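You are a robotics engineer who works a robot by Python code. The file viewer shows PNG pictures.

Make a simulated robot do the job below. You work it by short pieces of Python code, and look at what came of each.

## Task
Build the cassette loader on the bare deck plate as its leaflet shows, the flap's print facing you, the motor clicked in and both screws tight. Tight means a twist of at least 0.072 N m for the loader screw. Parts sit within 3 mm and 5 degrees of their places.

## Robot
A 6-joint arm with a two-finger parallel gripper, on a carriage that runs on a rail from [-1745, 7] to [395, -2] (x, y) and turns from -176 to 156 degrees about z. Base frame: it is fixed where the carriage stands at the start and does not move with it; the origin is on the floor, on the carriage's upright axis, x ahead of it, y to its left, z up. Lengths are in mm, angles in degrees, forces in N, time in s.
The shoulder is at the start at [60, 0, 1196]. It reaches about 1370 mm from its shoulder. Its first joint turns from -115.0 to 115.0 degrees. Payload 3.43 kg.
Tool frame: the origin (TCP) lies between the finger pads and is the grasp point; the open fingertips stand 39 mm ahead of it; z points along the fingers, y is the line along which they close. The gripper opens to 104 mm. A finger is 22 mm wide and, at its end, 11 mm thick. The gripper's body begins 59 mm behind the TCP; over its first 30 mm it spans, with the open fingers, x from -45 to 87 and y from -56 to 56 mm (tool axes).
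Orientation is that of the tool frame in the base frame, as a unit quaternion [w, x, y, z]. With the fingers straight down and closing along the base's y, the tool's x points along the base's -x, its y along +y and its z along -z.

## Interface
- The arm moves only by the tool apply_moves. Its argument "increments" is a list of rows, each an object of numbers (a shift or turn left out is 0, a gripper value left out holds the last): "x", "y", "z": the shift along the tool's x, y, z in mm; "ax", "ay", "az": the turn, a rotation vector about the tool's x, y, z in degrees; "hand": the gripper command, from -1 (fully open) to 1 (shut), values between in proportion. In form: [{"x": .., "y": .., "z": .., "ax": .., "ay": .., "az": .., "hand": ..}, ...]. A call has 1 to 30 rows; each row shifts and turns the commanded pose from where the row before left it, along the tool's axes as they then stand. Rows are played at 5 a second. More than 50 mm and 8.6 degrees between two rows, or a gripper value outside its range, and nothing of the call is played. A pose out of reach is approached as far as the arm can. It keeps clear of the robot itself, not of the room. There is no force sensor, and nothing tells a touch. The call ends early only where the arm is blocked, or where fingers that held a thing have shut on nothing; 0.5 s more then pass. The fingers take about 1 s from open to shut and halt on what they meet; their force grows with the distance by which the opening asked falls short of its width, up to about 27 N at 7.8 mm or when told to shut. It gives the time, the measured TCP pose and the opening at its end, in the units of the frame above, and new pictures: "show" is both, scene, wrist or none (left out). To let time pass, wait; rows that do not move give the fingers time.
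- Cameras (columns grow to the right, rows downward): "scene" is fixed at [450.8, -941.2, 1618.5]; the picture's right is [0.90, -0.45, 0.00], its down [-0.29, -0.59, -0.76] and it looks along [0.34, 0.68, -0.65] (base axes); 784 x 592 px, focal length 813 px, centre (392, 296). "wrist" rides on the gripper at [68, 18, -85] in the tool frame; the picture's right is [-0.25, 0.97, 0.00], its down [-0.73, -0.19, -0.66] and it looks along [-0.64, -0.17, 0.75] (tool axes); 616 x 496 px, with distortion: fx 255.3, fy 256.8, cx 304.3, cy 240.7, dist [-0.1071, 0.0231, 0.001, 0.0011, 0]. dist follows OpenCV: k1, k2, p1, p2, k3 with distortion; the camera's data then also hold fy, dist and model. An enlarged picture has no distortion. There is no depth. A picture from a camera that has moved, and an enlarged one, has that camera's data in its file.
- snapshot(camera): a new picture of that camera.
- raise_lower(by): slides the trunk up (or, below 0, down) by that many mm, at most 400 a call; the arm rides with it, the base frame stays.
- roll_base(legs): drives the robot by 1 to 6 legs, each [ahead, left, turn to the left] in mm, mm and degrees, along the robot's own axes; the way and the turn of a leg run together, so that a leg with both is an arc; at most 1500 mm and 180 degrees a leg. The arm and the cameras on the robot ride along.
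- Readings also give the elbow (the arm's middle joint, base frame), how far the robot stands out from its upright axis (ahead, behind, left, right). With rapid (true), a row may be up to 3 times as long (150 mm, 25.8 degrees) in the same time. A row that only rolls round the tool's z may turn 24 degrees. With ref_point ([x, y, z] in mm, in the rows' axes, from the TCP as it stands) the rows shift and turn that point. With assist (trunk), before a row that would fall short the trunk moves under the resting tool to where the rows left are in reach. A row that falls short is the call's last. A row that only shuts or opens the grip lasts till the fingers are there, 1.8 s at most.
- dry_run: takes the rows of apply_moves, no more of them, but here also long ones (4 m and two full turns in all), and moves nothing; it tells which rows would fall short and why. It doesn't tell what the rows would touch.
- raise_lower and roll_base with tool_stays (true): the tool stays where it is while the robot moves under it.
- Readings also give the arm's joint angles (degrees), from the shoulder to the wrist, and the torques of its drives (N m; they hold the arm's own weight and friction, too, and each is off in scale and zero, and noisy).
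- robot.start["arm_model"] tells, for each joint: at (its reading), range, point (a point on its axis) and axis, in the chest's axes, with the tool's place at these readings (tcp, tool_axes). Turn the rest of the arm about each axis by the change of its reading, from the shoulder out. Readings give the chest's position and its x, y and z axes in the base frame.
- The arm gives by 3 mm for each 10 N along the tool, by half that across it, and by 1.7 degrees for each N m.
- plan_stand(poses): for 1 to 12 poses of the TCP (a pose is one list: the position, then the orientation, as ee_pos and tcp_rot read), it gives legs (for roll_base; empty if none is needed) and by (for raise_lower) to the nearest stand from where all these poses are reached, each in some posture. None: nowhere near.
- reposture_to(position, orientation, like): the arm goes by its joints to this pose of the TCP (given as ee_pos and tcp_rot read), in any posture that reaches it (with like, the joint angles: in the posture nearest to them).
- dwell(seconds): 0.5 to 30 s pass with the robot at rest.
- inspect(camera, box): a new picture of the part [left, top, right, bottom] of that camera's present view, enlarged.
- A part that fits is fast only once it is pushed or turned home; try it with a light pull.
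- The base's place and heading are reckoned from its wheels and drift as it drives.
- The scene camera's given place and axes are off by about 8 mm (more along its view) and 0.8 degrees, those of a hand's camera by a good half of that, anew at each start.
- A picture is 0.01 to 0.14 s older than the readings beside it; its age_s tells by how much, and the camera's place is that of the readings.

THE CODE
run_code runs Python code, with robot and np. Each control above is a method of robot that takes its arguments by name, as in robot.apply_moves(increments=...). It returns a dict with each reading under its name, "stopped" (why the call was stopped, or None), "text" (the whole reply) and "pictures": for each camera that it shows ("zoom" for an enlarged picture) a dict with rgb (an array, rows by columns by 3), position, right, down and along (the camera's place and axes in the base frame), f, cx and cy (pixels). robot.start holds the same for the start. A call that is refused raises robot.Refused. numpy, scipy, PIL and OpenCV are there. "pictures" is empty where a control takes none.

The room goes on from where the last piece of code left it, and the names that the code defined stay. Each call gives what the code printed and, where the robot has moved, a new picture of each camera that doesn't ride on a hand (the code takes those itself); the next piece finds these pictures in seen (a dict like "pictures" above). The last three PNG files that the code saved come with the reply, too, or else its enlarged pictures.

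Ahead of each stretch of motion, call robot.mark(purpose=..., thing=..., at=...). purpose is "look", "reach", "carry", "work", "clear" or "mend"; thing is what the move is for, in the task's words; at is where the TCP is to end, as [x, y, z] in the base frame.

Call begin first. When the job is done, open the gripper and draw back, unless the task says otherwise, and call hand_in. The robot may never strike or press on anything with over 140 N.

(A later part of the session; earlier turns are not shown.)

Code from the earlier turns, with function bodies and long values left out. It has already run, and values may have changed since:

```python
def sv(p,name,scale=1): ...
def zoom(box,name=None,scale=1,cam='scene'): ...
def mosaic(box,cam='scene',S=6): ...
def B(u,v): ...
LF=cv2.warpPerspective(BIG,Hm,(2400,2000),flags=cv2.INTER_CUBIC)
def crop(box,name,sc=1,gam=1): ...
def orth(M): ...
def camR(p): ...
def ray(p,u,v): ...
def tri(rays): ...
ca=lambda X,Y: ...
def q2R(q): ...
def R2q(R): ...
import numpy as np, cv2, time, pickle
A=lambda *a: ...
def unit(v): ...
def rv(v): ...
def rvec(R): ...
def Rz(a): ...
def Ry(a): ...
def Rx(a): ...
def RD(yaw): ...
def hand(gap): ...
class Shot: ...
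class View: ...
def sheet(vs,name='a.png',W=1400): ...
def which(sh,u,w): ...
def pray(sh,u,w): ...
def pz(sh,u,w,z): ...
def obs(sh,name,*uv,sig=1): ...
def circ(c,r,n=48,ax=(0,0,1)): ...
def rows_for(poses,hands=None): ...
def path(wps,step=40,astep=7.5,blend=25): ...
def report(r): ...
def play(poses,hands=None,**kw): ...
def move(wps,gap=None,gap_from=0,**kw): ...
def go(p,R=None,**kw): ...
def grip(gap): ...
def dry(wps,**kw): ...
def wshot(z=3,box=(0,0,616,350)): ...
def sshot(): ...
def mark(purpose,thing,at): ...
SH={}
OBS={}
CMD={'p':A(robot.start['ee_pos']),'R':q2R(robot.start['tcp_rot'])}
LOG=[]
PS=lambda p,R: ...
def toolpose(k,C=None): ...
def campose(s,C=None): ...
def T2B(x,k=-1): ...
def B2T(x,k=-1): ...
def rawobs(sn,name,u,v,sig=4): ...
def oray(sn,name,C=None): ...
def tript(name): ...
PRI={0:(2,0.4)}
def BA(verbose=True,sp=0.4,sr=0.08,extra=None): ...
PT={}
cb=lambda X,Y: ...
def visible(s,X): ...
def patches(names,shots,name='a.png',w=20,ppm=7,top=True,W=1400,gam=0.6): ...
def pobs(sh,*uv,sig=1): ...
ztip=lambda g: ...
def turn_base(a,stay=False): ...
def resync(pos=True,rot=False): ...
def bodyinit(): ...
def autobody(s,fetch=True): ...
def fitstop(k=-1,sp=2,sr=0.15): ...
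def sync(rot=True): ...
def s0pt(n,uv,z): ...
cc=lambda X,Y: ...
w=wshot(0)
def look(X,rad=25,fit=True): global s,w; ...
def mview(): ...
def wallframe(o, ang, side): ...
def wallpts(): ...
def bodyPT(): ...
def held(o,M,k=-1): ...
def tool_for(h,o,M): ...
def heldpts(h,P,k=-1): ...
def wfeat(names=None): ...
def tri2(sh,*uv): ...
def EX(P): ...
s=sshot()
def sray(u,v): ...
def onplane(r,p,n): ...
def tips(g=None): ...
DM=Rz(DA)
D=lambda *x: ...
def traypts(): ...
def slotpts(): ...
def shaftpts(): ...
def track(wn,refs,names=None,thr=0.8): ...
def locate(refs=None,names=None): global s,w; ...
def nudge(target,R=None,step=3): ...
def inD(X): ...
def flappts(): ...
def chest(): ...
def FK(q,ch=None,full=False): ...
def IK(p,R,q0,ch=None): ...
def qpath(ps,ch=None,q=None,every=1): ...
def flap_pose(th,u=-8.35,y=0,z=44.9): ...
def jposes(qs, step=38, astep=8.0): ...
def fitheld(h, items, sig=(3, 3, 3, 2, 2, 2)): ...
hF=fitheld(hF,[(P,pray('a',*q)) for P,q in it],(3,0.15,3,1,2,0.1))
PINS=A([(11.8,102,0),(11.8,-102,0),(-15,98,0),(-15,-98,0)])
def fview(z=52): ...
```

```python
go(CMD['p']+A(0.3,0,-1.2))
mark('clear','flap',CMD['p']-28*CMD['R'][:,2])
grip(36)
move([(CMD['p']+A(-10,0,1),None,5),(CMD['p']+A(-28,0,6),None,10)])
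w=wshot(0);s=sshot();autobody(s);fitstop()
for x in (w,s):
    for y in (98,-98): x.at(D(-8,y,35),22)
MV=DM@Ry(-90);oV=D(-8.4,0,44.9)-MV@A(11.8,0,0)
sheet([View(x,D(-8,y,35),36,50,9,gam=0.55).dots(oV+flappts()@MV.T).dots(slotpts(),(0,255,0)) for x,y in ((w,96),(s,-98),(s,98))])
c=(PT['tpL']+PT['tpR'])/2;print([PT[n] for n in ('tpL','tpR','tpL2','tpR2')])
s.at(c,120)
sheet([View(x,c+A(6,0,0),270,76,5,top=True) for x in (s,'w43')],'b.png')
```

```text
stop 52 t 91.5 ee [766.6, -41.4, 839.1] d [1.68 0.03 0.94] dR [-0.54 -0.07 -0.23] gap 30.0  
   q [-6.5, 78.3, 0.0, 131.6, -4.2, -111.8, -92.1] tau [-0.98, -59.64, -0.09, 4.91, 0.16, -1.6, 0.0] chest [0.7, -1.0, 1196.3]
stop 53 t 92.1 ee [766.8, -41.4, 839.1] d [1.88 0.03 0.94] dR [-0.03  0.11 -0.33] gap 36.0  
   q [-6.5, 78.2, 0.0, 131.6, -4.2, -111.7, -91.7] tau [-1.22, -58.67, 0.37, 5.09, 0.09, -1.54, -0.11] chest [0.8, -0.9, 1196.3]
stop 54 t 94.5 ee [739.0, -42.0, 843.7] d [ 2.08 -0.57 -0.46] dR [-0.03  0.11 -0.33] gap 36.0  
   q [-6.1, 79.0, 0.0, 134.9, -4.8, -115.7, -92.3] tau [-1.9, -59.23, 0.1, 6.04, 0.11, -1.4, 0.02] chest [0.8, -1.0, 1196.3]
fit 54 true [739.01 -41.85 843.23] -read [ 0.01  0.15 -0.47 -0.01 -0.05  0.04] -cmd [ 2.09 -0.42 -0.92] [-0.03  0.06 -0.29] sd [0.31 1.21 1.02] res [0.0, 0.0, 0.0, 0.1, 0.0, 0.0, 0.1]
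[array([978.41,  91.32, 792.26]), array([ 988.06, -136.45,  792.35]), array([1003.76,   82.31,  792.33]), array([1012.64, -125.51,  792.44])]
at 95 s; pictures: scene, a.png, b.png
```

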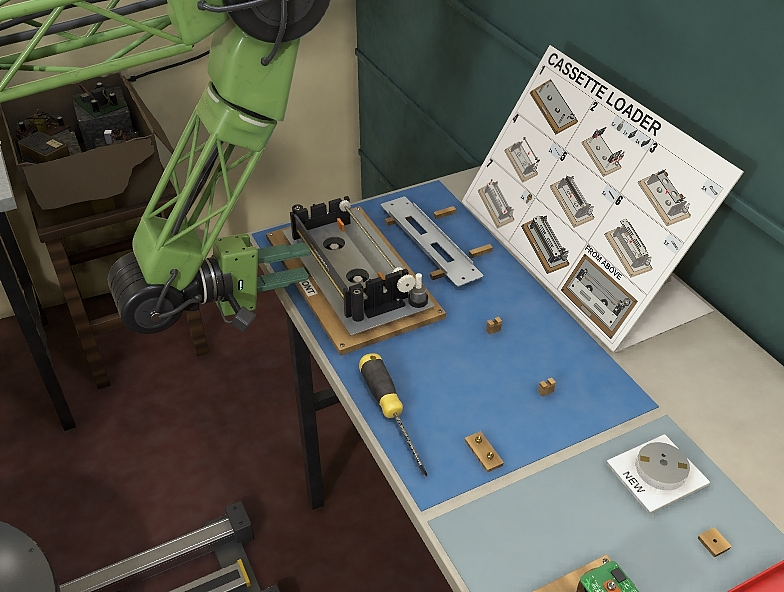

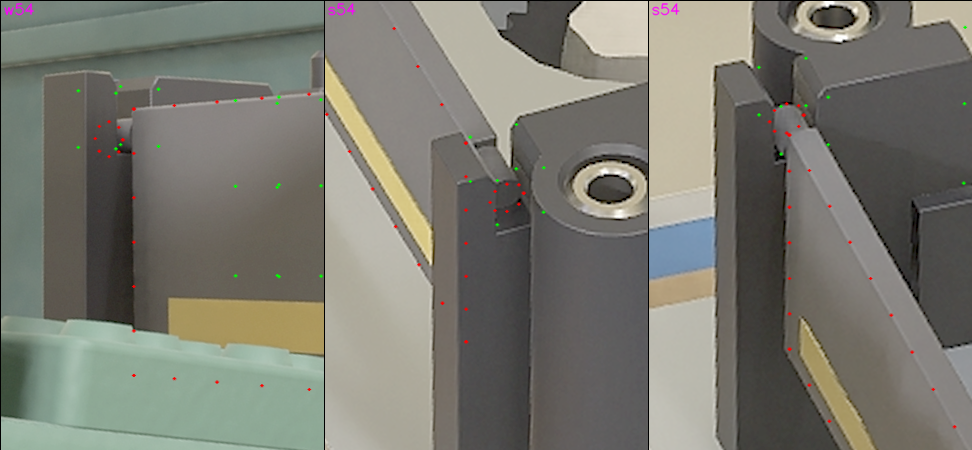

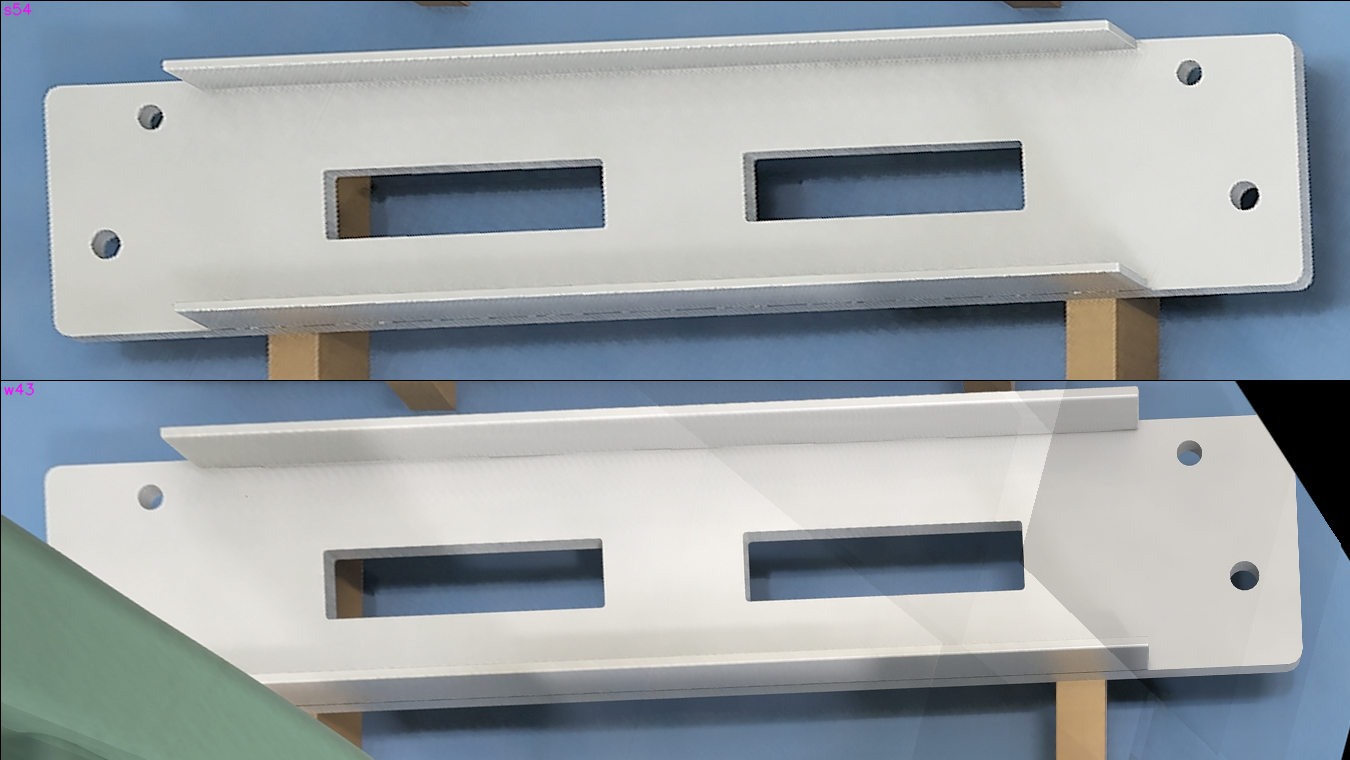

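```python
sync(True)
aP=-np.degrees(np.arctan2(*(PT['tpL']-PT['tpR'])[:2]));MP=Rz(aP);oP=c.copy();gP=oP+MP@A(6.5,0,24.5);print(aP,gP)
q0=IK(CMD['p'],CMD['R'],LOG[-1]['r']['joint angles'])[0]
q1=IK(A(752,-41,900),Ry(-77)@RD(90),q0)[0]
q2=IK(A(830,-35,945),Ry(-52)@RD(90),[-8,65,0,125,0,-70,-91])[0];q2[4]=0;q2[6]=-91.5
q3=A(-8.9,56,0,104,0,5,-92)
q4=IK(gP+A(0,0,50),RD(90+aP),[-9,65,0,80,0,30,-92])[0]
q5=IK(gP+A(0,0,16),RD(90+aP),q4)[0]
ps=jposes([q0,q1,q2,q3,q4,q5]);qpath(ps,every=2)
t=robot.dry_run(increments=rows_for(ps))['text'];print(t)
assert t.startswith('every row')
mark('reach','top plate',gP)
play(ps,[hand(66) if i>=3 else None for i in range(len(ps))])
locate(['w43','w40','w27']);print(held(oP,MP)[0])
sheet([View(s.at(oP,60,3),oP,150,120,3).dots([PT[n] for n in ('tpL','tpR','tpL2','tpR2')])])
```

```text
2.4261069053716113 [989.73 -22.29 816.81]
0 [740. -42. 856.] [  -6.3   77.7    0.   135.7   -4.4 -114.7  -92.1] 0.0
2 [763. -41. 913.] [  -6.7   68.9    0.   137.5   -3.1 -101.3  -91.8] 0.0
4 [816. -44. 952.] [ -7.5  58.8   0.  132.7  -0.6 -73.  -91.5] 0.0
6 [833. -40. 930.] [ -8.   56.3   0.  127.1  -0.  -49.7 -91.5] 0.0
8 [854. -35. 904.] [ -8.4  56.1   0.  119.   -0.  -26.1 -91.6] 0.0
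10 [907. -30. 916.] [ -8.8  56.    0.  105.6  -0.    2.2 -92. ] 0.0
12 [972. -24. 904.] [ -9.3  60.8   0.   89.1  -0.   25.5 -92.8] 0.0
14 [989. -22. 846.] [ -9.4  66.6   0.   82.   -0.   31.9 -93.1] 0.0
15 [990. -22. 833.] [ -9.4  67.4   0.   81.8  -0.   30.8 -93.1] 0.0
every row is in reach
stop 55 t 99.4 ee [991.0, -19.0, 833.8] d [1.27 3.29 0.99] dR [0.08 0.24 0.49] gap 65.8  
   q [-9.6, 67.3, 0.0, 81.6, -0.1, 31.2, -93.3] tau [-1.03, -69.22, -0.46, -11.19, 0.01, 0.12, 0.03] chest [0.9, -0.9, 1196.3]
{'tpL2': 0.97, 'tpL': 0.97}
fit 55 true [990.71 -18.72 834.12] -read [-0.29  0.28  0.32 -0.16 -0.11  0.03] -cmd [0.98 3.58 1.32] [-0.09  0.13  0.52] sd [0.28 0.65 0.49] res [0.0, 0.1, 0.0, 0.1, 0.0, 0.0, 0.1, 0.1, 0.1, 0.2]
[ 3.4   7.56 41.84]
at 99 s; pictures: scene, a.png
```

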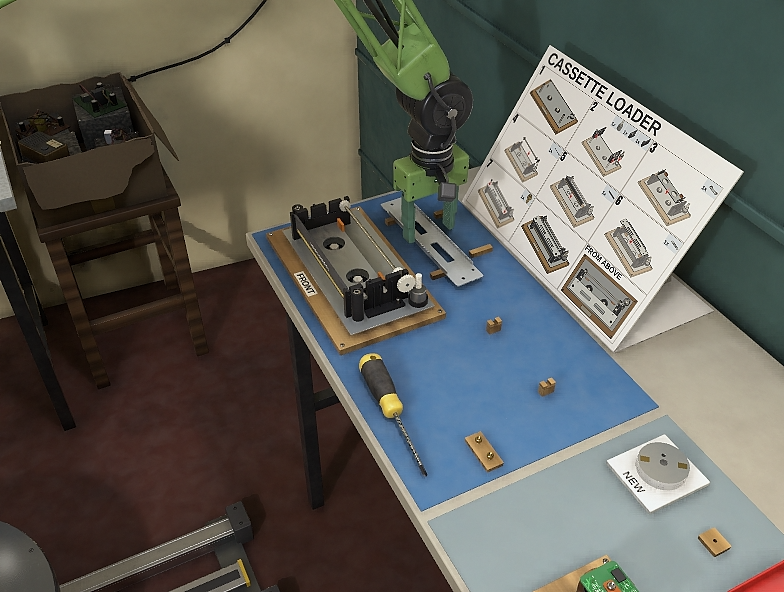

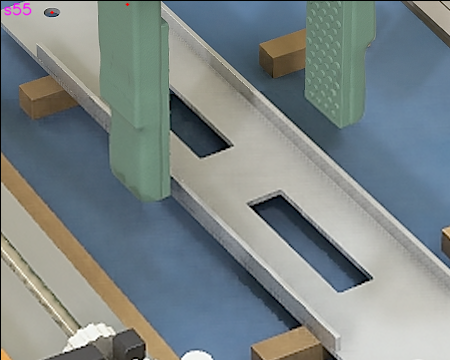

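```python
s.at(D(25,104,55));s.at(D(25,-104,55));s55=s
sync(False)
move([(gP+A(0.3,0.6,0),Rz(-0.35)@CMD['R'],8)],gap=58)
r=grip(0);assert 48<r['finger_gap']<52
locate(['w55'])
hP=(A(held(oP,MP)[0][0],6.5,held(oP,MP)[0][2]),RD(90).T);print(held(oP,MP)[0],rvec(held(oP,MP)[1]@RD(90)))
DECK=['FR','BR','FL','BL','dFR','dFL','dBR','hubR','hubL','PL','PR','sc1','sc2','mat1']
pP,QP=tool_for(hP,D(0,0,54),DM);mark('carry','top plate',pP)
sync(True)
move([(CMD['p']+A(0,0,18),None,9),(CMD['p']+A(-15,0,90),None,30),(pP+A(8,0,34),QP,32),(pP+A(0,0,12),None,10)])
look([D(12,-108,58),D(12,108,58)],25);w.cover((0,0,616,350),3)
def platepts():
    P=[[(x,y,0) for y in (-125,125) for x in np.linspace(-15,28,10)]]
    for sy in (1,-1): P+=[circ((0,114*sy,0),2.9,10),circ((25,104*sy,0),2.5,10),[(x,y*sy,0) for x in (-0.9,12.9) for y in (14,70)]]
    return np.vstack(P)
PEG=lambda:np.vstack([circ(D(24.8,sy*104,z),1.9,8) for sy in (1,-1) for z in (52,56)])
sheet([View(x,D(12,y,60),58,45,8,gam=0.8).dots(heldpts(hP,platepts())).dots(PEG(),(0,255,0)) for x,y in ((w,104),(s,-108),(s,108))]+[View(s55,D(25,y,54),16,16,14,gam=0.5).dots(PEG(),(0,255,0)) for y in (104,-104)])
wfeat();sv(w.raw[:380],'c.png')
```

```text
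stop 56 t 100.6 ee [988.8, -22.5, 815.8] d [-1.23 -0.81 -1.01] dR [0.08 0.08 0.19] gap 58.0  
   q [-9.4, 68.6, 0.0, 81.3, -0.1, 30.3, -93.1] tau [-0.44, -70.7, 0.14, -10.42, -0.07, -0.02, 0.0] chest [0.7, -0.9, 1196.3]
stop 57 t 101.7 ee [988.7, -22.5, 815.9] d [-1.33 -0.81 -0.91] dR [0.08 0.08 0.19] gap 49.7  
   q [-9.4, 68.5, 0.0, 81.3, -0.1, 30.4, -93.1] tau [-0.72, -69.91, 0.12, -11.2, -0.21, -0.01, 0.16] chest [0.8, -0.9, 1196.3]
{'tpL2': 0.99, 'tpL': 0.99}
fit 57 true [990.18 -21.93 815.27] -read [ 1.48  0.57 -0.63 -0.12 -0.01  0.03] -cmd [ 0.15 -0.24 -1.54] [-0.04  0.07  0.22] sd [0.28 0.66 0.48] res [0.1, 0.0, 0.1, 0.1, 0.0, 0.0, 0.0, 0.1, 0.2, 0.2]
[ 0.34  6.93 22.97] [ 0.07 -0.04 -0.13]
stop 58 t 105.0 ee [805.2, -39.3, 891.9] d [-0.3  -1.75  1.63] dR [-0.24  0.08  0.19] gap 49.7  
   q [-8.0, 55.9, 0.0, 111.1, -1.2, 13.0, -91.0] tau [-1.42, -60.59, 0.32, -6.05, 0.07, -0.09, -0.01] chest [0.8, -1.0, 1196.3]
fit 58 true [805.08 -39.22 891.03] -read [-0.12  0.08 -0.87 -0.02 -0.05  0.03] -cmd [-0.42 -1.67  0.75] [-0.27  0.03  0.22] sd [0.43 1.03 0.74] res [0.0, 0.0, 0.0, 0.0, 0.0, 0.0, 0.0, 0.1]
at 105 s; pictures: scene, a.png, b.png, c.png
```

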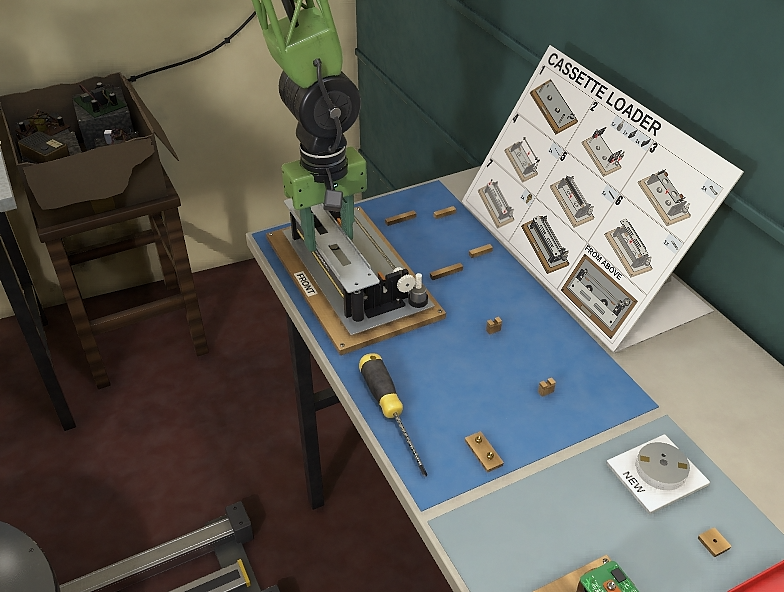

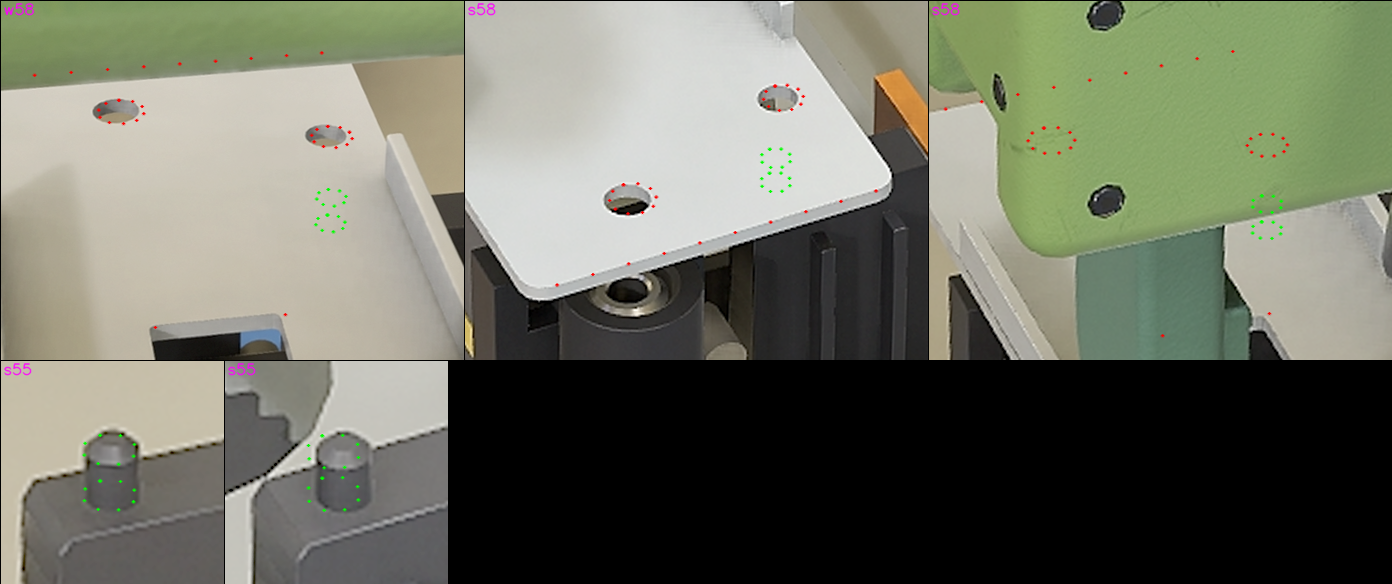

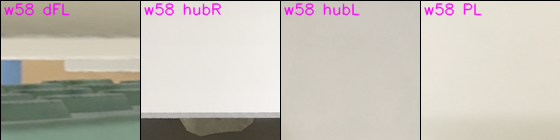

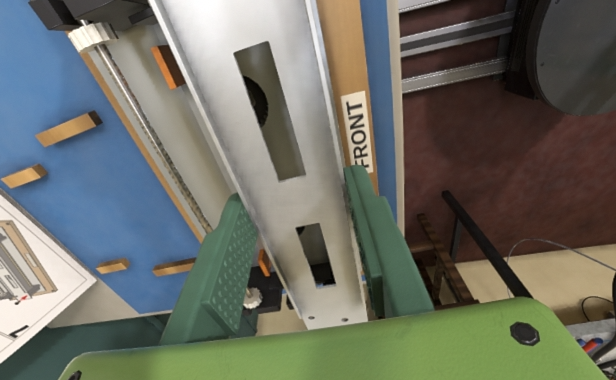

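```python
itP=[((0,114,0),(116,111)),((25,104,0),(325.5,135.5)),((0,-114,0),(627,199.5)),((25,-104,0),(778,98))]
for n,q in dict(lBL=ca(346,584),lFL=ca(279,604),lFR=ca(383,768),lBR=ca(452,745)).items(): s0pt(n,q,793.6)
for n,q in dict(k1=(434,273.5),k2=(464,266.5),k3=(473,252.5),k4=(436,214)).items(): s0pt(n,q,790.4);s.at(PT[n]);w.at(PT[n])
w.at(PT['lFR']);w.at(PT['lBR'])
patches(['lBL','lFL','lFR','lBR'],['s0','w2','w21','w27','w58'],'b.png',w=14,ppm=10)
patches(['k1','k2','k3','k4'],['s58','w58'],'c.png',w=24,ppm=7)
```

```text
at 105 s; pictures: b.png, c.png
```

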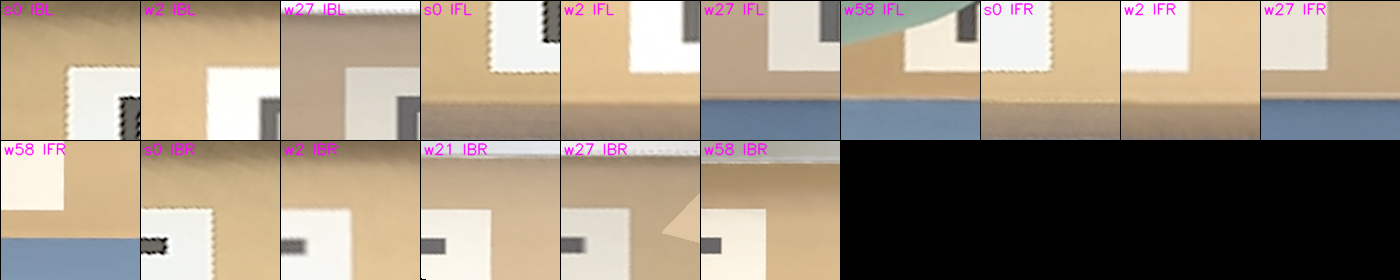

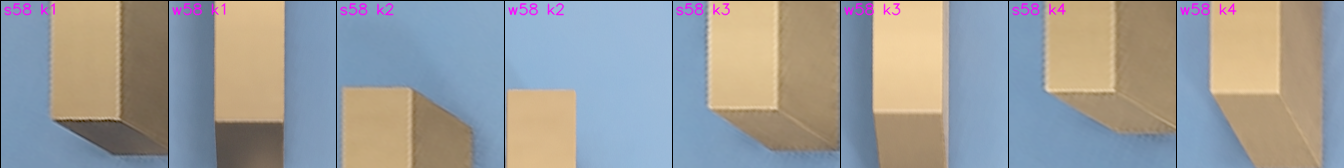

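```python
pobs('b',(67,67),(207,67),(345,67),(490,72),(629,72),(767,70),(904,72),(1051,70),(1189,71),(1327,69),(64,209),(213,209),(351,210),(491,210),(630,208),(766,209))
pobs('c',(120,119),(284,122),(411,88),(576,89),(778,108),(942,112),(1114,91),(1280,93))
for k in range(30,400): PRI[k]=(1.2,0.12)
for k in list(OBS):
    if SH[k[0]].cam=='scene' and k[1][:2]=='T_' and SH[k[0]].stop>12 and not any(q[0]=='w%d'%SH[k[0]].stop for q in OBS): del OBS[k]
t=time.time();BA(False,sp=1.0,extra=EX);print(time.time()-t)
print(inD([PT['PL'],PT['PR'],PT['dFL'],PT['lFR']]))
DA=-np.degrees(np.arctan2(*(PT['PL']-PT['PR'])[:2]));DO=(PT['PL']+PT['PR'])/2-A(0,0,50.85);DM=Rz(DA);print(DA,DO)
DECK+=['lBL','lFL','lFR','lBR','k1','k2','k3','k4']
hP=fitheld(hP,[(P,pray('a',*q)) for P,q in itP],(1,0.5,1,0.3,0.5,0.2))
HO=A([(25,104,-2),(25,-104,-2),(0,114,-2),(0,-114,-2)]);print(inD(heldpts(hP,HO)))
sync(True)
pP,QP=tool_for(hP,D(0,0,54),DM)
d=pP-CMD['p'];print(d,rvec(QP@CMD['R'].T))
move([(CMD['p']+A(0.75*d[0],0.75*d[1],d[2]+7.5),QP,3)])
locate(['w58'],DECK);print(inD(heldpts(hP,HO)))
def pview():
    for x in (w,s):
        for y in (108,-108): x.at(D(12,y,55),18)
    sheet([View(x,D(12,y,54),50,32,11,gam=0.8).dots(heldpts(hP,platepts())).dots(PEG(),(0,255,0)) for x,y in ((w,108),(s,-108))])
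pview()
```

```text
cost 49.3 dof 600
scene [ -0.12 -10.06   4.18  -0.87   0.47  -0.38] +- [0.84 0.97 1.2  0.04 0.03 0.04]
wrist [ 0.69  3.09 -2.18  0.18 -0.13 -0.26] +- [0.15 0.12 0.62 0.04 0.04 0.05]
48 [ 0.6   0.5  -0.98  0.05  0.01 -0.02] +- [0.64 0.39 0.61 0.08 0.06 0.07]
55 [-0.94  0.18  0.42 -0.11 -0.07  0.03] +- [0.42 0.61 0.5  0.07 0.07 0.08]
57 [ 0.75  0.28 -0.39 -0.07  0.01  0.02] +- [0.42 0.61 0.5  0.07 0.07 0.08]
58 [-0.66 -0.39 -0.5  -0.04 -0.04  0.  ] +- [0.32 0.38 0.37 0.07 0.05 0.08]
big: [(('w3', 'tip'), 1.2)]
27.629894495010376
[[  -0.55  113.85   51.21]
 [  -0.53 -114.1    51.28]
 [ -24.36  133.49    0.34]
 [ -45.5   -30.37   -7.38]]
-0.18301761280086856 [798.45 -38.   801.7 ]
dh [-0.66  0.57  0.09  0.04  0.02 -0.02] res [0.02 0.06 0.05 0.02]
[[  23.64  102.59   64.1 ]
 [  24.39 -105.4    65.17]
 [  -1.4   112.5    64.05]
 [  -0.58 -115.49   65.23]]
[  0.99   1.34 -12.64] [ 0.3  -0.   -0.21]
stop 59 t 106.0 ee [805.0, -38.9, 884.9] d [-0.29 -0.22 -1.36] dR [ 0.15 -0.2   0.21] gap 49.7  
   q [-7.9, 56.4, 0.0, 111.1, 0.8, 12.4, -93.1] tau [-1.25, -61.52, 0.34, -6.33, -0.03, -0.01, -0.01] chest [0.9, -1.0, 1196.3]
{'lFL': 0.98, 'lFR': 1.0, 'lBR': 0.99, 'k1': 1.0, 'k2': 0.98, 'k3': 1.0, 'k4': 0.99}
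fit 59 true [804.66 -39.76 885.95] -read [-0.34 -0.86  1.05  0.04 -0.07 -0.  ] -cmd [-0.63 -1.07 -0.31] [ 0.19 -0.27  0.2 ] sd [0.11 0.17 0.2 ] res [0.0, 0.0, 0.0, 0.0, 0.1, 0.0, 0.0, 0.0, 0.0, 0.1, 0.1, 0.1, 0.1, 0.0, 0.0]
[[  23.88  102.74   59.62]
 [  24.62 -105.26   58.93]
 [  -1.16  112.65   59.54]
 [  -0.35 -115.35   58.78]]
at 106 s; pictures: scene, a.png
```

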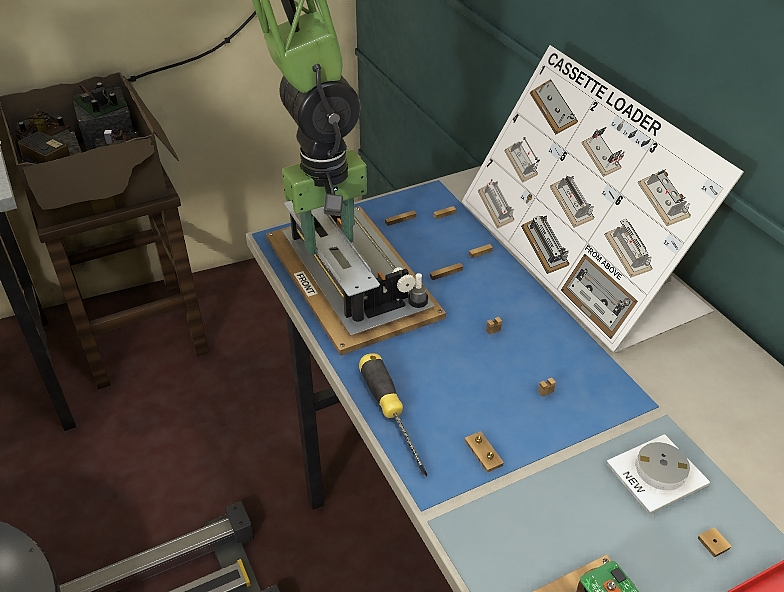

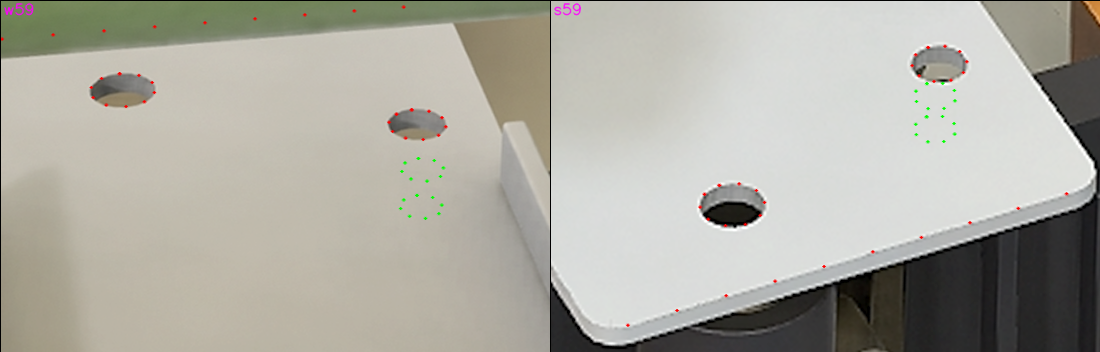

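```python
go(CMD['p']+A(0.65,1.1,-1.3),Rz(-0.1)@CMD['R'])
locate(['w58'],DECK);print(inD(heldpts(hP,HO)));pview()
```

```text
stop 60 t 106.5 ee [805.5, -38.2, 883.0] d [-0.44 -0.62 -1.96] dR [ 0.23 -0.28 -0.1 ] gap 49.7  
   q [-8.0, 56.5, 0.0, 110.9, 0.8, 12.4, -92.5] tau [-1.66, -60.35, 0.15, -6.44, 0.18, 0.0, 0.06] chest [0.8, -1.0, 1196.3]
{'lFL': 0.98, 'lFR': 1.0, 'lBR': 0.99, 'k1': 1.0, 'k2': 0.98, 'k3': 1.0, 'k4': 1.0}
fit 60 true [805.78 -38.4  884.66] -read [ 0.28 -0.2   1.66 -0.04  0.04 -0.07] -cmd [-0.16 -0.82 -0.29] [ 0.19 -0.25 -0.17] sd [0.11 0.17 0.2 ] res [0.0, 0.1, 0.0, 0.0, 0.0, 0.1, 0.0, 0.1, 0.1, 0.1, 0.1, 0.0, 0.1]
[[  25.84  103.94   58.33]
 [  24.87 -104.05   57.64]
 [   0.88  114.06   58.25]
 [  -0.17 -113.94   57.5 ]]
at 107 s; pictures: scene, a.png
```

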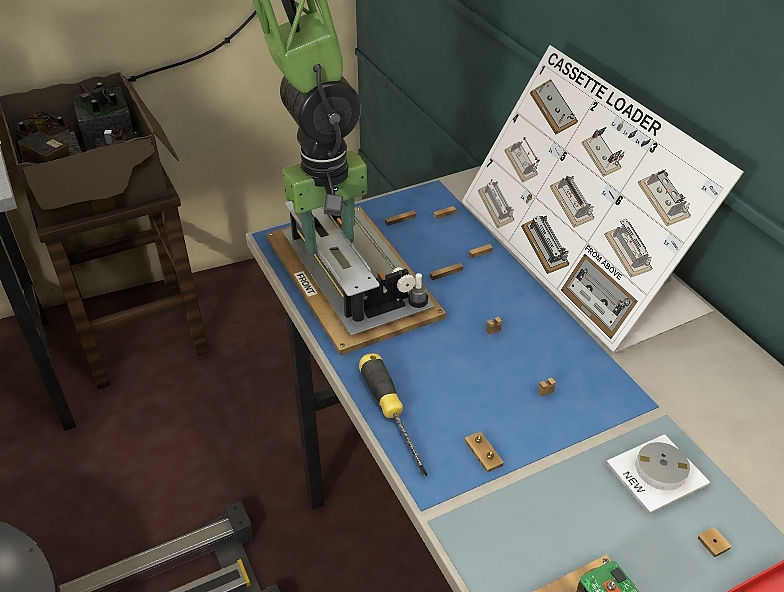

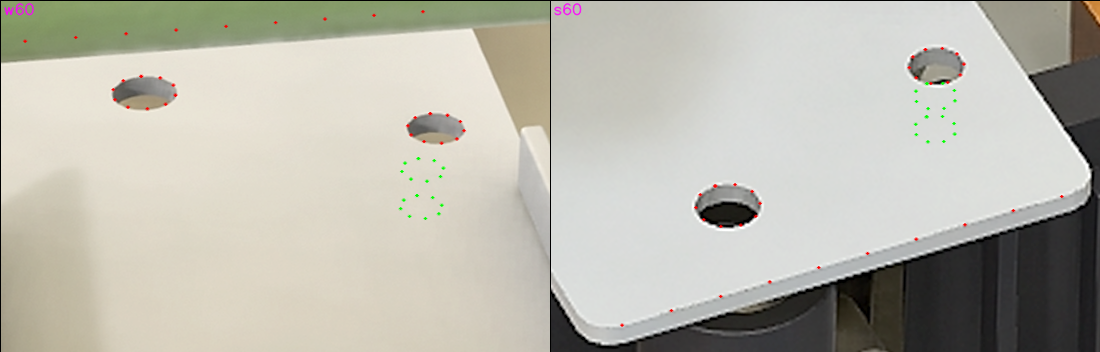

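```python
move([(CMD['p']+A(-0.35,0,-1.0),Rz(0.06)@CMD['R'],1.5),(CMD['p']+A(-0.4,0,-6.8),None,2)])
locate(['w58'],DECK);print(inD(heldpts(hP,HO)));pview()
```

```text
stop 61 t 107.6 ee [803.8, -37.9, 879.0] d [-1.74 -0.32  0.84] dR [-0.02 -0.2  -0.08] gap 49.7  
   q [-8.1, 56.9, 0.0, 111.0, 0.1, 12.0, -91.9] tau [-2.29, -58.61, -0.21, -4.45, 1.0, 0.66, -0.33] chest [0.7, -1.0, 1196.3]
{'lFL': 0.98, 'lFR': 1.0, 'lBR': 0.99, 'k1': 1.0, 'k2': 0.98, 'k3': 1.0, 'k4': 1.0}
fit 61 true [804.52 -37.88 879.38] -read [ 0.72  0.02  0.38  0.03 -0.06  0.01] -cmd [-1.01 -0.29  1.22] [ 0.01 -0.25 -0.07] sd [0.11 0.17 0.2 ] res [0.0, 0.0, 0.0, 0.0, 0.0, 0.1, 0.0, 0.0, 0.0, 0.1, 0.0, 0.1, 0.0]
[[  24.29  104.44   52.72]
 [  23.91 -103.56   52.68]
 [  -0.69  114.48   52.61]
 [  -1.11 -113.51   52.57]]
at 108 s; pictures: scene, a.png
```

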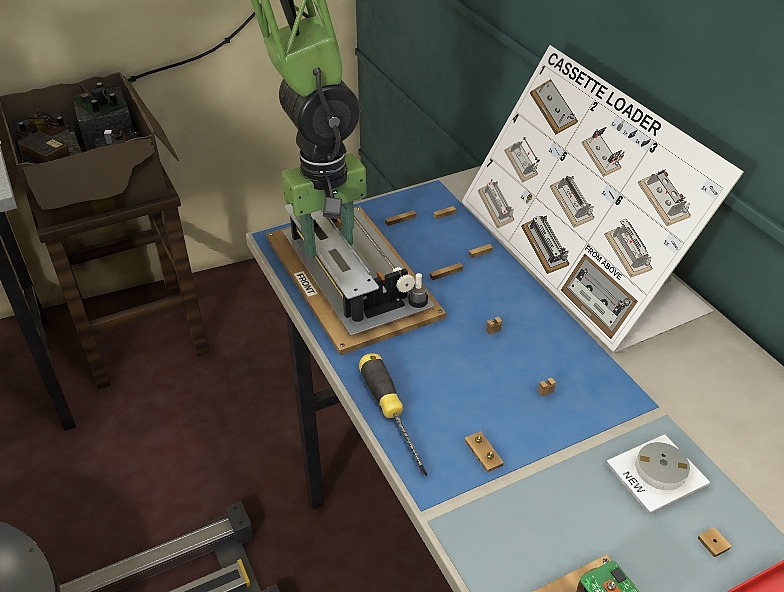

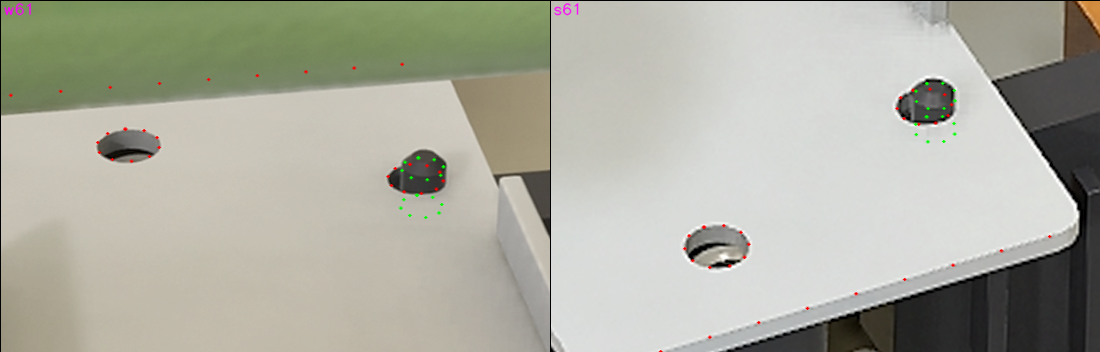

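```python
go(CMD['p']+A(1.0,-0.55,0.6))
locate(['w58'],DECK);print(inD(heldpts(hP,HO)));pview()
```

```text
stop 62 t 108.2 ee [804.9, -38.7, 880.3] d [-1.64 -0.57  1.54] dR [ 0.07 -0.12 -0.24] gap 49.7  
   q [-8.1, 56.9, 0.0, 110.8, 0.3, 12.2, -91.9] tau [-1.72, -59.86, -0.14, -6.47, -0.21, -0.14, 0.17] chest [0.8, -1.0, 1196.3]
{'lFL': 0.98, 'lFR': 1.0, 'lBR': 0.98, 'k1': 1.0, 'k2': 0.97, 'k3': 0.99, 'k4': 1.0}
fit 62 true [805.6  -37.72 879.33] -read [ 0.7   0.98 -0.97 -0.01 -0.04 -0.01] -cmd [-0.93  0.41  0.57] [ 0.06 -0.16 -0.25] sd [0.11 0.17 0.2 ] res [0.0, 0.0, 0.0, 0.0, 0.0, 0.1, 0.1, 0.1, 0.0, 0.1, 0.1, 0.1, 0.0]
[[  25.66  104.56   52.72]
 [  24.61 -103.44   52.52]
 [   0.71  114.69   52.67]
 [  -0.44 -113.31   52.44]]
at 108 s; pictures: scene, a.png
```

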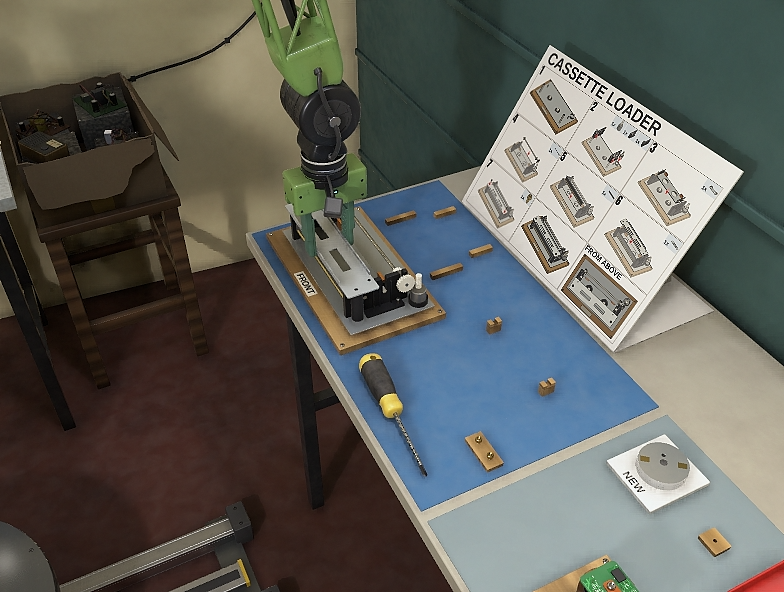

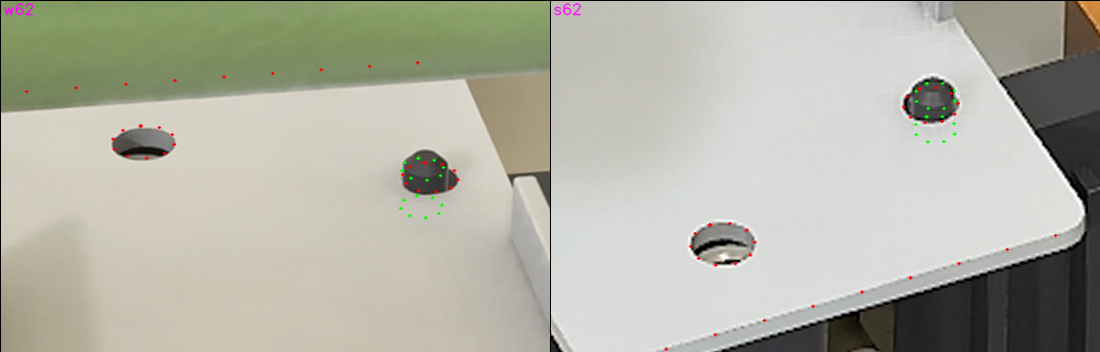

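```python
go(CMD['p']+A(-0.1,-0.75,0.2),Rz(0.15)@CMD['R'])
locate(['w58'],DECK);print(inD(heldpts(hP,HO)));pview()
```

```text
stop 63 t 108.5 ee [804.9, -38.7, 880.3] d [-1.54  0.18  1.34] dR [ 0.07 -0.12 -0.39] gap 49.7  
   q [-8.0, 56.9, 0.0, 110.8, 0.5, 12.2, -92.0] tau [-1.07, -60.86, 0.01, -6.32, 0.21, -0.06, -0.14] chest [0.8, -1.0, 1196.3]
{'lFL': 0.98, 'lFR': 1.0, 'lBR': 0.98, 'k1': 1.0, 'k2': 0.98, 'k3': 0.99, 'k4': 0.99}
fit 63 true [805.59 -37.8  879.34] -read [ 0.69  0.9  -0.96  0.03 -0.05 -0.05] -cmd [-0.84  1.09  0.38] [ 0.09 -0.17 -0.44] sd [0.11 0.17 0.2 ] res [0.0, 0.0, 0.0, 0.0, 0.0, 0.0, 0.0, 0.1, 0.0, 0.1, 0.1, 0.1, 0.0]
[[  25.73  104.49   52.8 ]
 [  24.54 -103.51   52.46]
 [   0.79  114.63   52.75]
 [  -0.52 -113.36   52.37]]
at 109 s; pictures: scene, a.png
```

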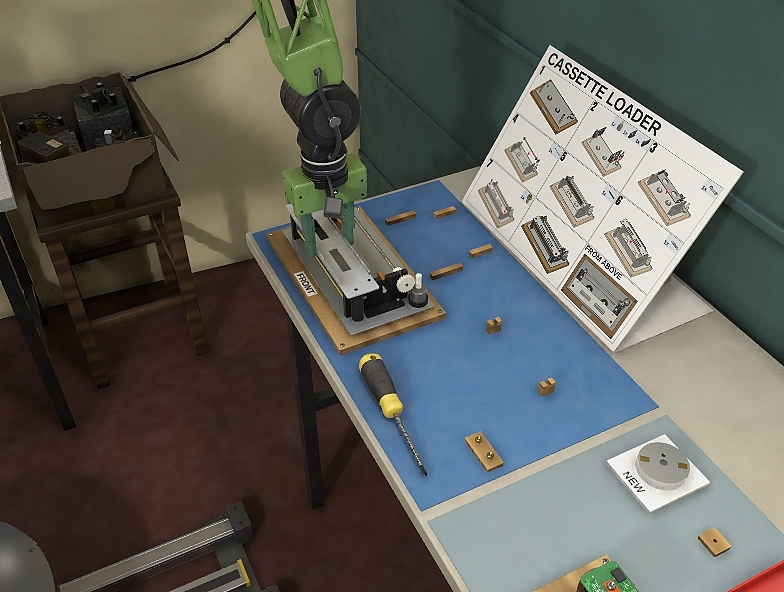

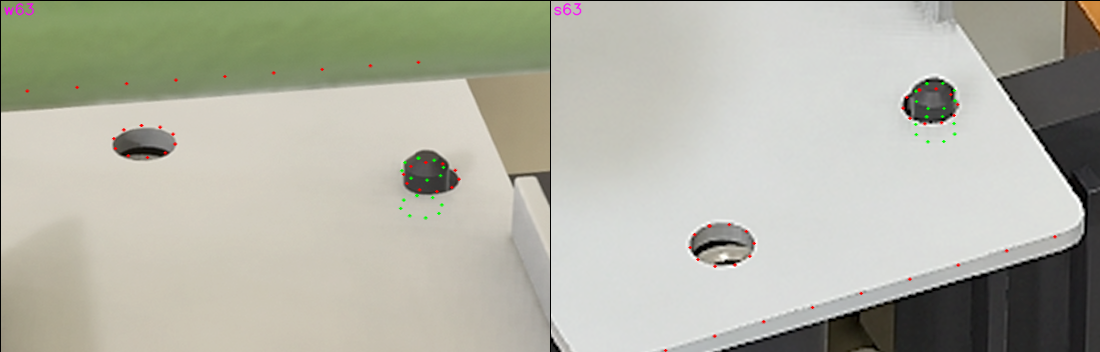

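```python
go(CMD['p']+A(-0.05,-0.65,0.1),Rz(0.08)@CMD['R'])
locate(['w58'],DECK);print(inD(heldpts(hP,HO)));pview()
```

```text
stop 64 t 109.0 ee [806.1, -39.3, 879.3] d [-0.29  0.23  0.24] dR [ 0.07 -0.12 -0.15] gap 49.7  
   q [-7.9, 56.9, 0.0, 110.7, 0.5, 12.3, -92.7] tau [-0.57, -60.72, 0.14, -6.58, 0.59, 0.05, -0.51] chest [0.8, -1.0, 1196.3]
{'lFL': 0.98, 'lFR': 1.0, 'lBR': 0.98, 'k1': 1.0, 'k2': 0.98, 'k3': 1.0, 'k4': 1.0}
fit 64 true [805.87 -39.1  879.23] -read [-0.23  0.2  -0.07  0.04 -0.03  0.11] -cmd [-0.51  0.43  0.17] [ 0.1  -0.15 -0.04] sd [0.1  0.17 0.19] res [0.0, 0.0, 0.0, 0.0, 0.0, 0.0, 0.0, 0.0, 0.0, 0.0, 0.0, 0.1, 0.0, 0.1, 0.1]
[[  25.13  103.34   52.71]
 [  25.68 -104.66   52.33]
 [   0.1   113.27   52.66]
 [   0.71 -114.73   52.25]]
at 109 s; pictures: scene, a.png
```

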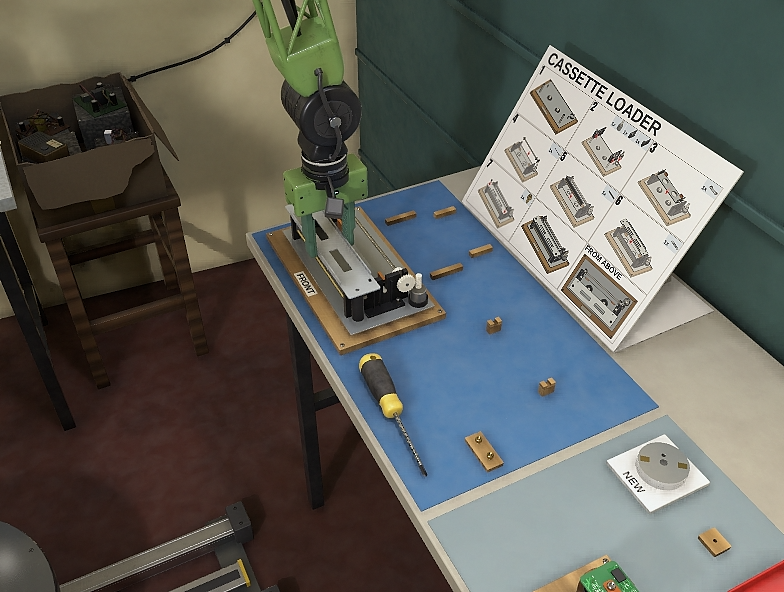

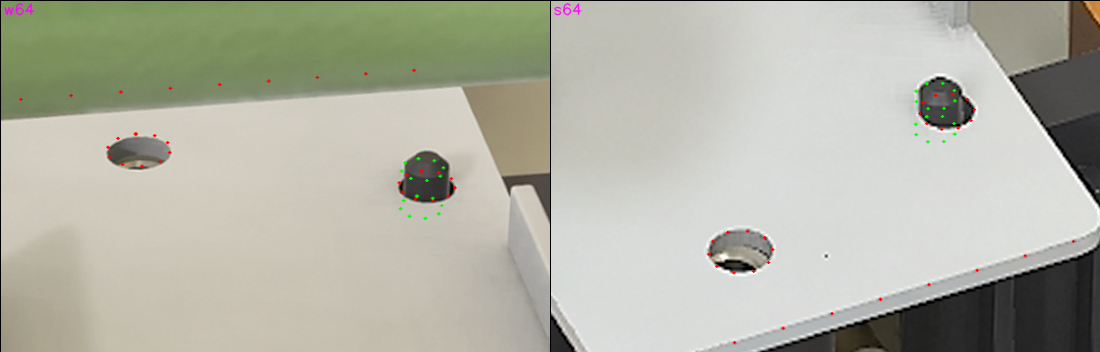

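```python
print(PT['sc1'],PT['sc2'],PT['tip'])
s.at(PT['sc1'],30);s.at((765,-330,795),100)
def screwpts(L=14): return np.vstack([circ((0,0,0),3.6,12),circ((0,0,-1),4.5,16),circ((0,0,-5),4.5,16)])
sheet([View(x,PT[n]-A(0,0,5),18,20,15,gam=0.8).dots(PT[n]+screwpts()) for x,n in ((s,'sc1'),('w5','sc1'),('w5','sc2'),('w4','sc1'),('w4','sc2'))])
sheet([View(x,(762,-335,795),220,44,6,top=True) for x in (s,'w3','w2')],'b.png')
sv(LF[1378:1500,700:800],'c.png',2.5)
```

```text
[ 843.44 -419.25  795.58] [ 843.26 -447.1   795.64] [ 758.74 -434.36  786.28]
at 109 s; pictures: a.png, b.png, c.png
```

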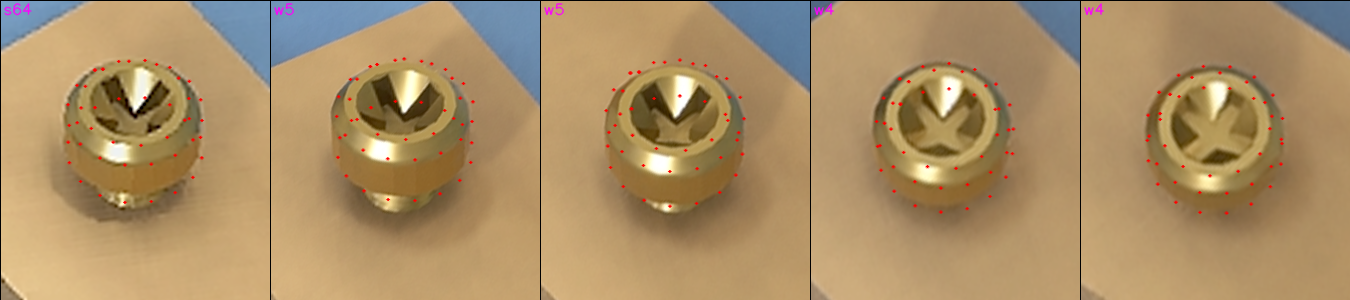

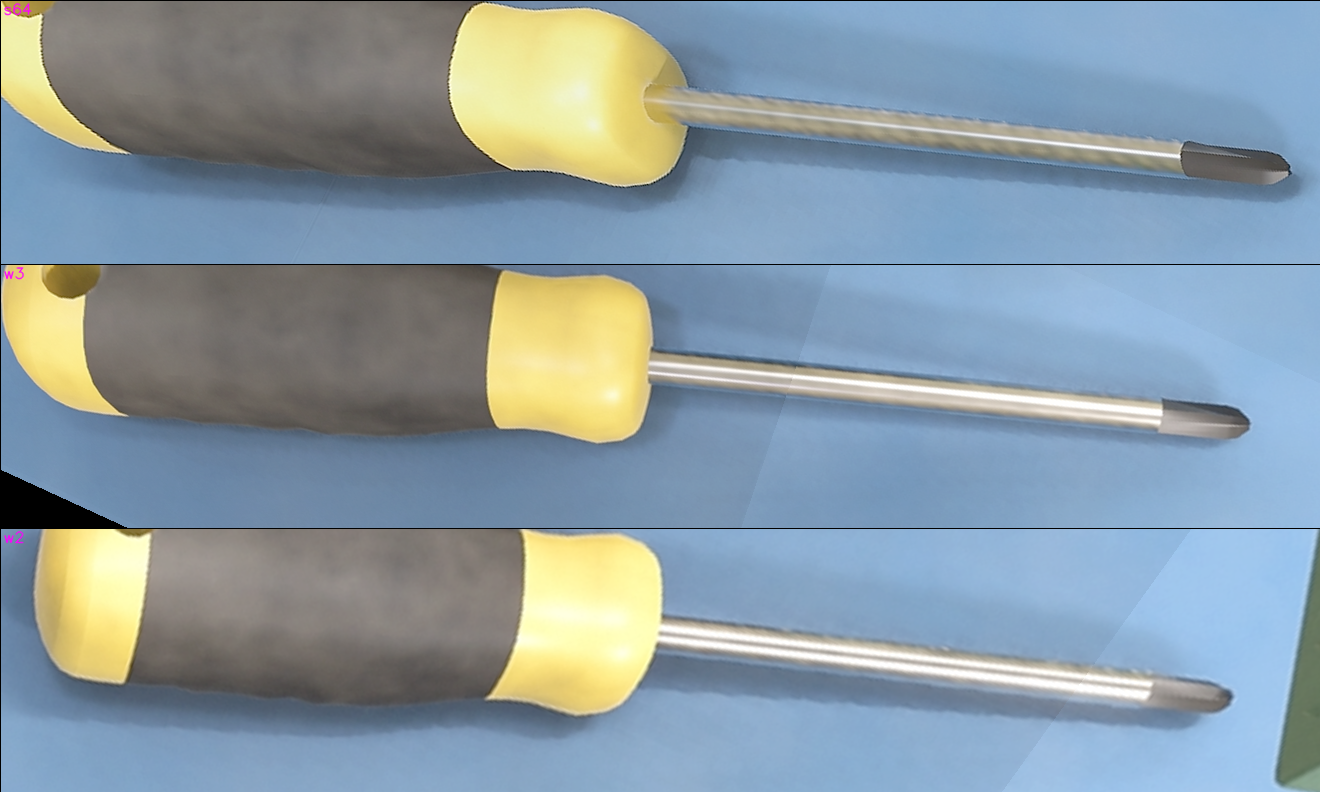

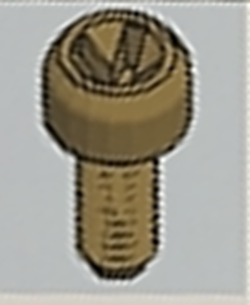

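```python
mark('clear','top plate',CMD['p']+A(0,0,30))
go(CMD['p'],Rz(-0.2)@CMD['R'],gap=62)
sync(False)
g1=PT['sc1']+A(0,0,17.7);mark('reach','screw',g1)
ps=path([(CMD['p']+A(0,-3,32),RD(90),20),((825,-260,905),RD(108)),(g1+A(0,0,40),RD(125)),(g1+A(0,0,10),None,15)])
play(ps,[hand(19) if i>=3 else None for i in range(len(ps))])
look([PT['sc1']],15)
for y in (108,-108): s.at(D(12,y,55),18)
sheet([View(s,D(12,y,54.3),30,44,10,top=True,gam=0.8).dots(D(0,0,54.3)+platepts()@DM.T) for y in (108,-108)]+[View(w,PT['sc1']+A(0,0,3),50,44,10).dots(T2B(tips()))])
wfeat()
```

```text
stop 65 t 110.0 ee [806.2, -39.8, 876.9] d [-0.19 -0.27 -2.16] dR [-0.02 -0.04 -0.27] gap 61.5  
   q [-7.9, 57.0, 0.0, 110.7, 0.5, 12.3, -92.2] tau [-0.58, -60.76, 0.11, -5.4, 0.07, -0.02, -0.03] chest [0.8, -0.9, 1196.3]
stop 66 t 113.4 ee [842.2, -418.4, 822.8] d [-1.24  0.85 -0.48] dR [ 0.35 -0.31 -0.03] gap 19.1  
   q [17.5, 65.8, 0.0, 89.5, 1.0, 24.6, -153.5] tau [-0.62, -68.79, 0.24, -9.3, -0.06, -0.05, -0.03] chest [0.9, -1.0, 1196.3]
fit 66 true [ 842.53 -418.45  822.86] -read [ 0.33 -0.05  0.06 -0.    0.   -0.  ] -cmd [-0.91  0.8  -0.43] [ 0.35 -0.31 -0.03] sd [0.72 1.02 1.42] res [0.0, 0.0, 0.0, 0.0]
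at 113 s; pictures: scene, a.png, b.png
```

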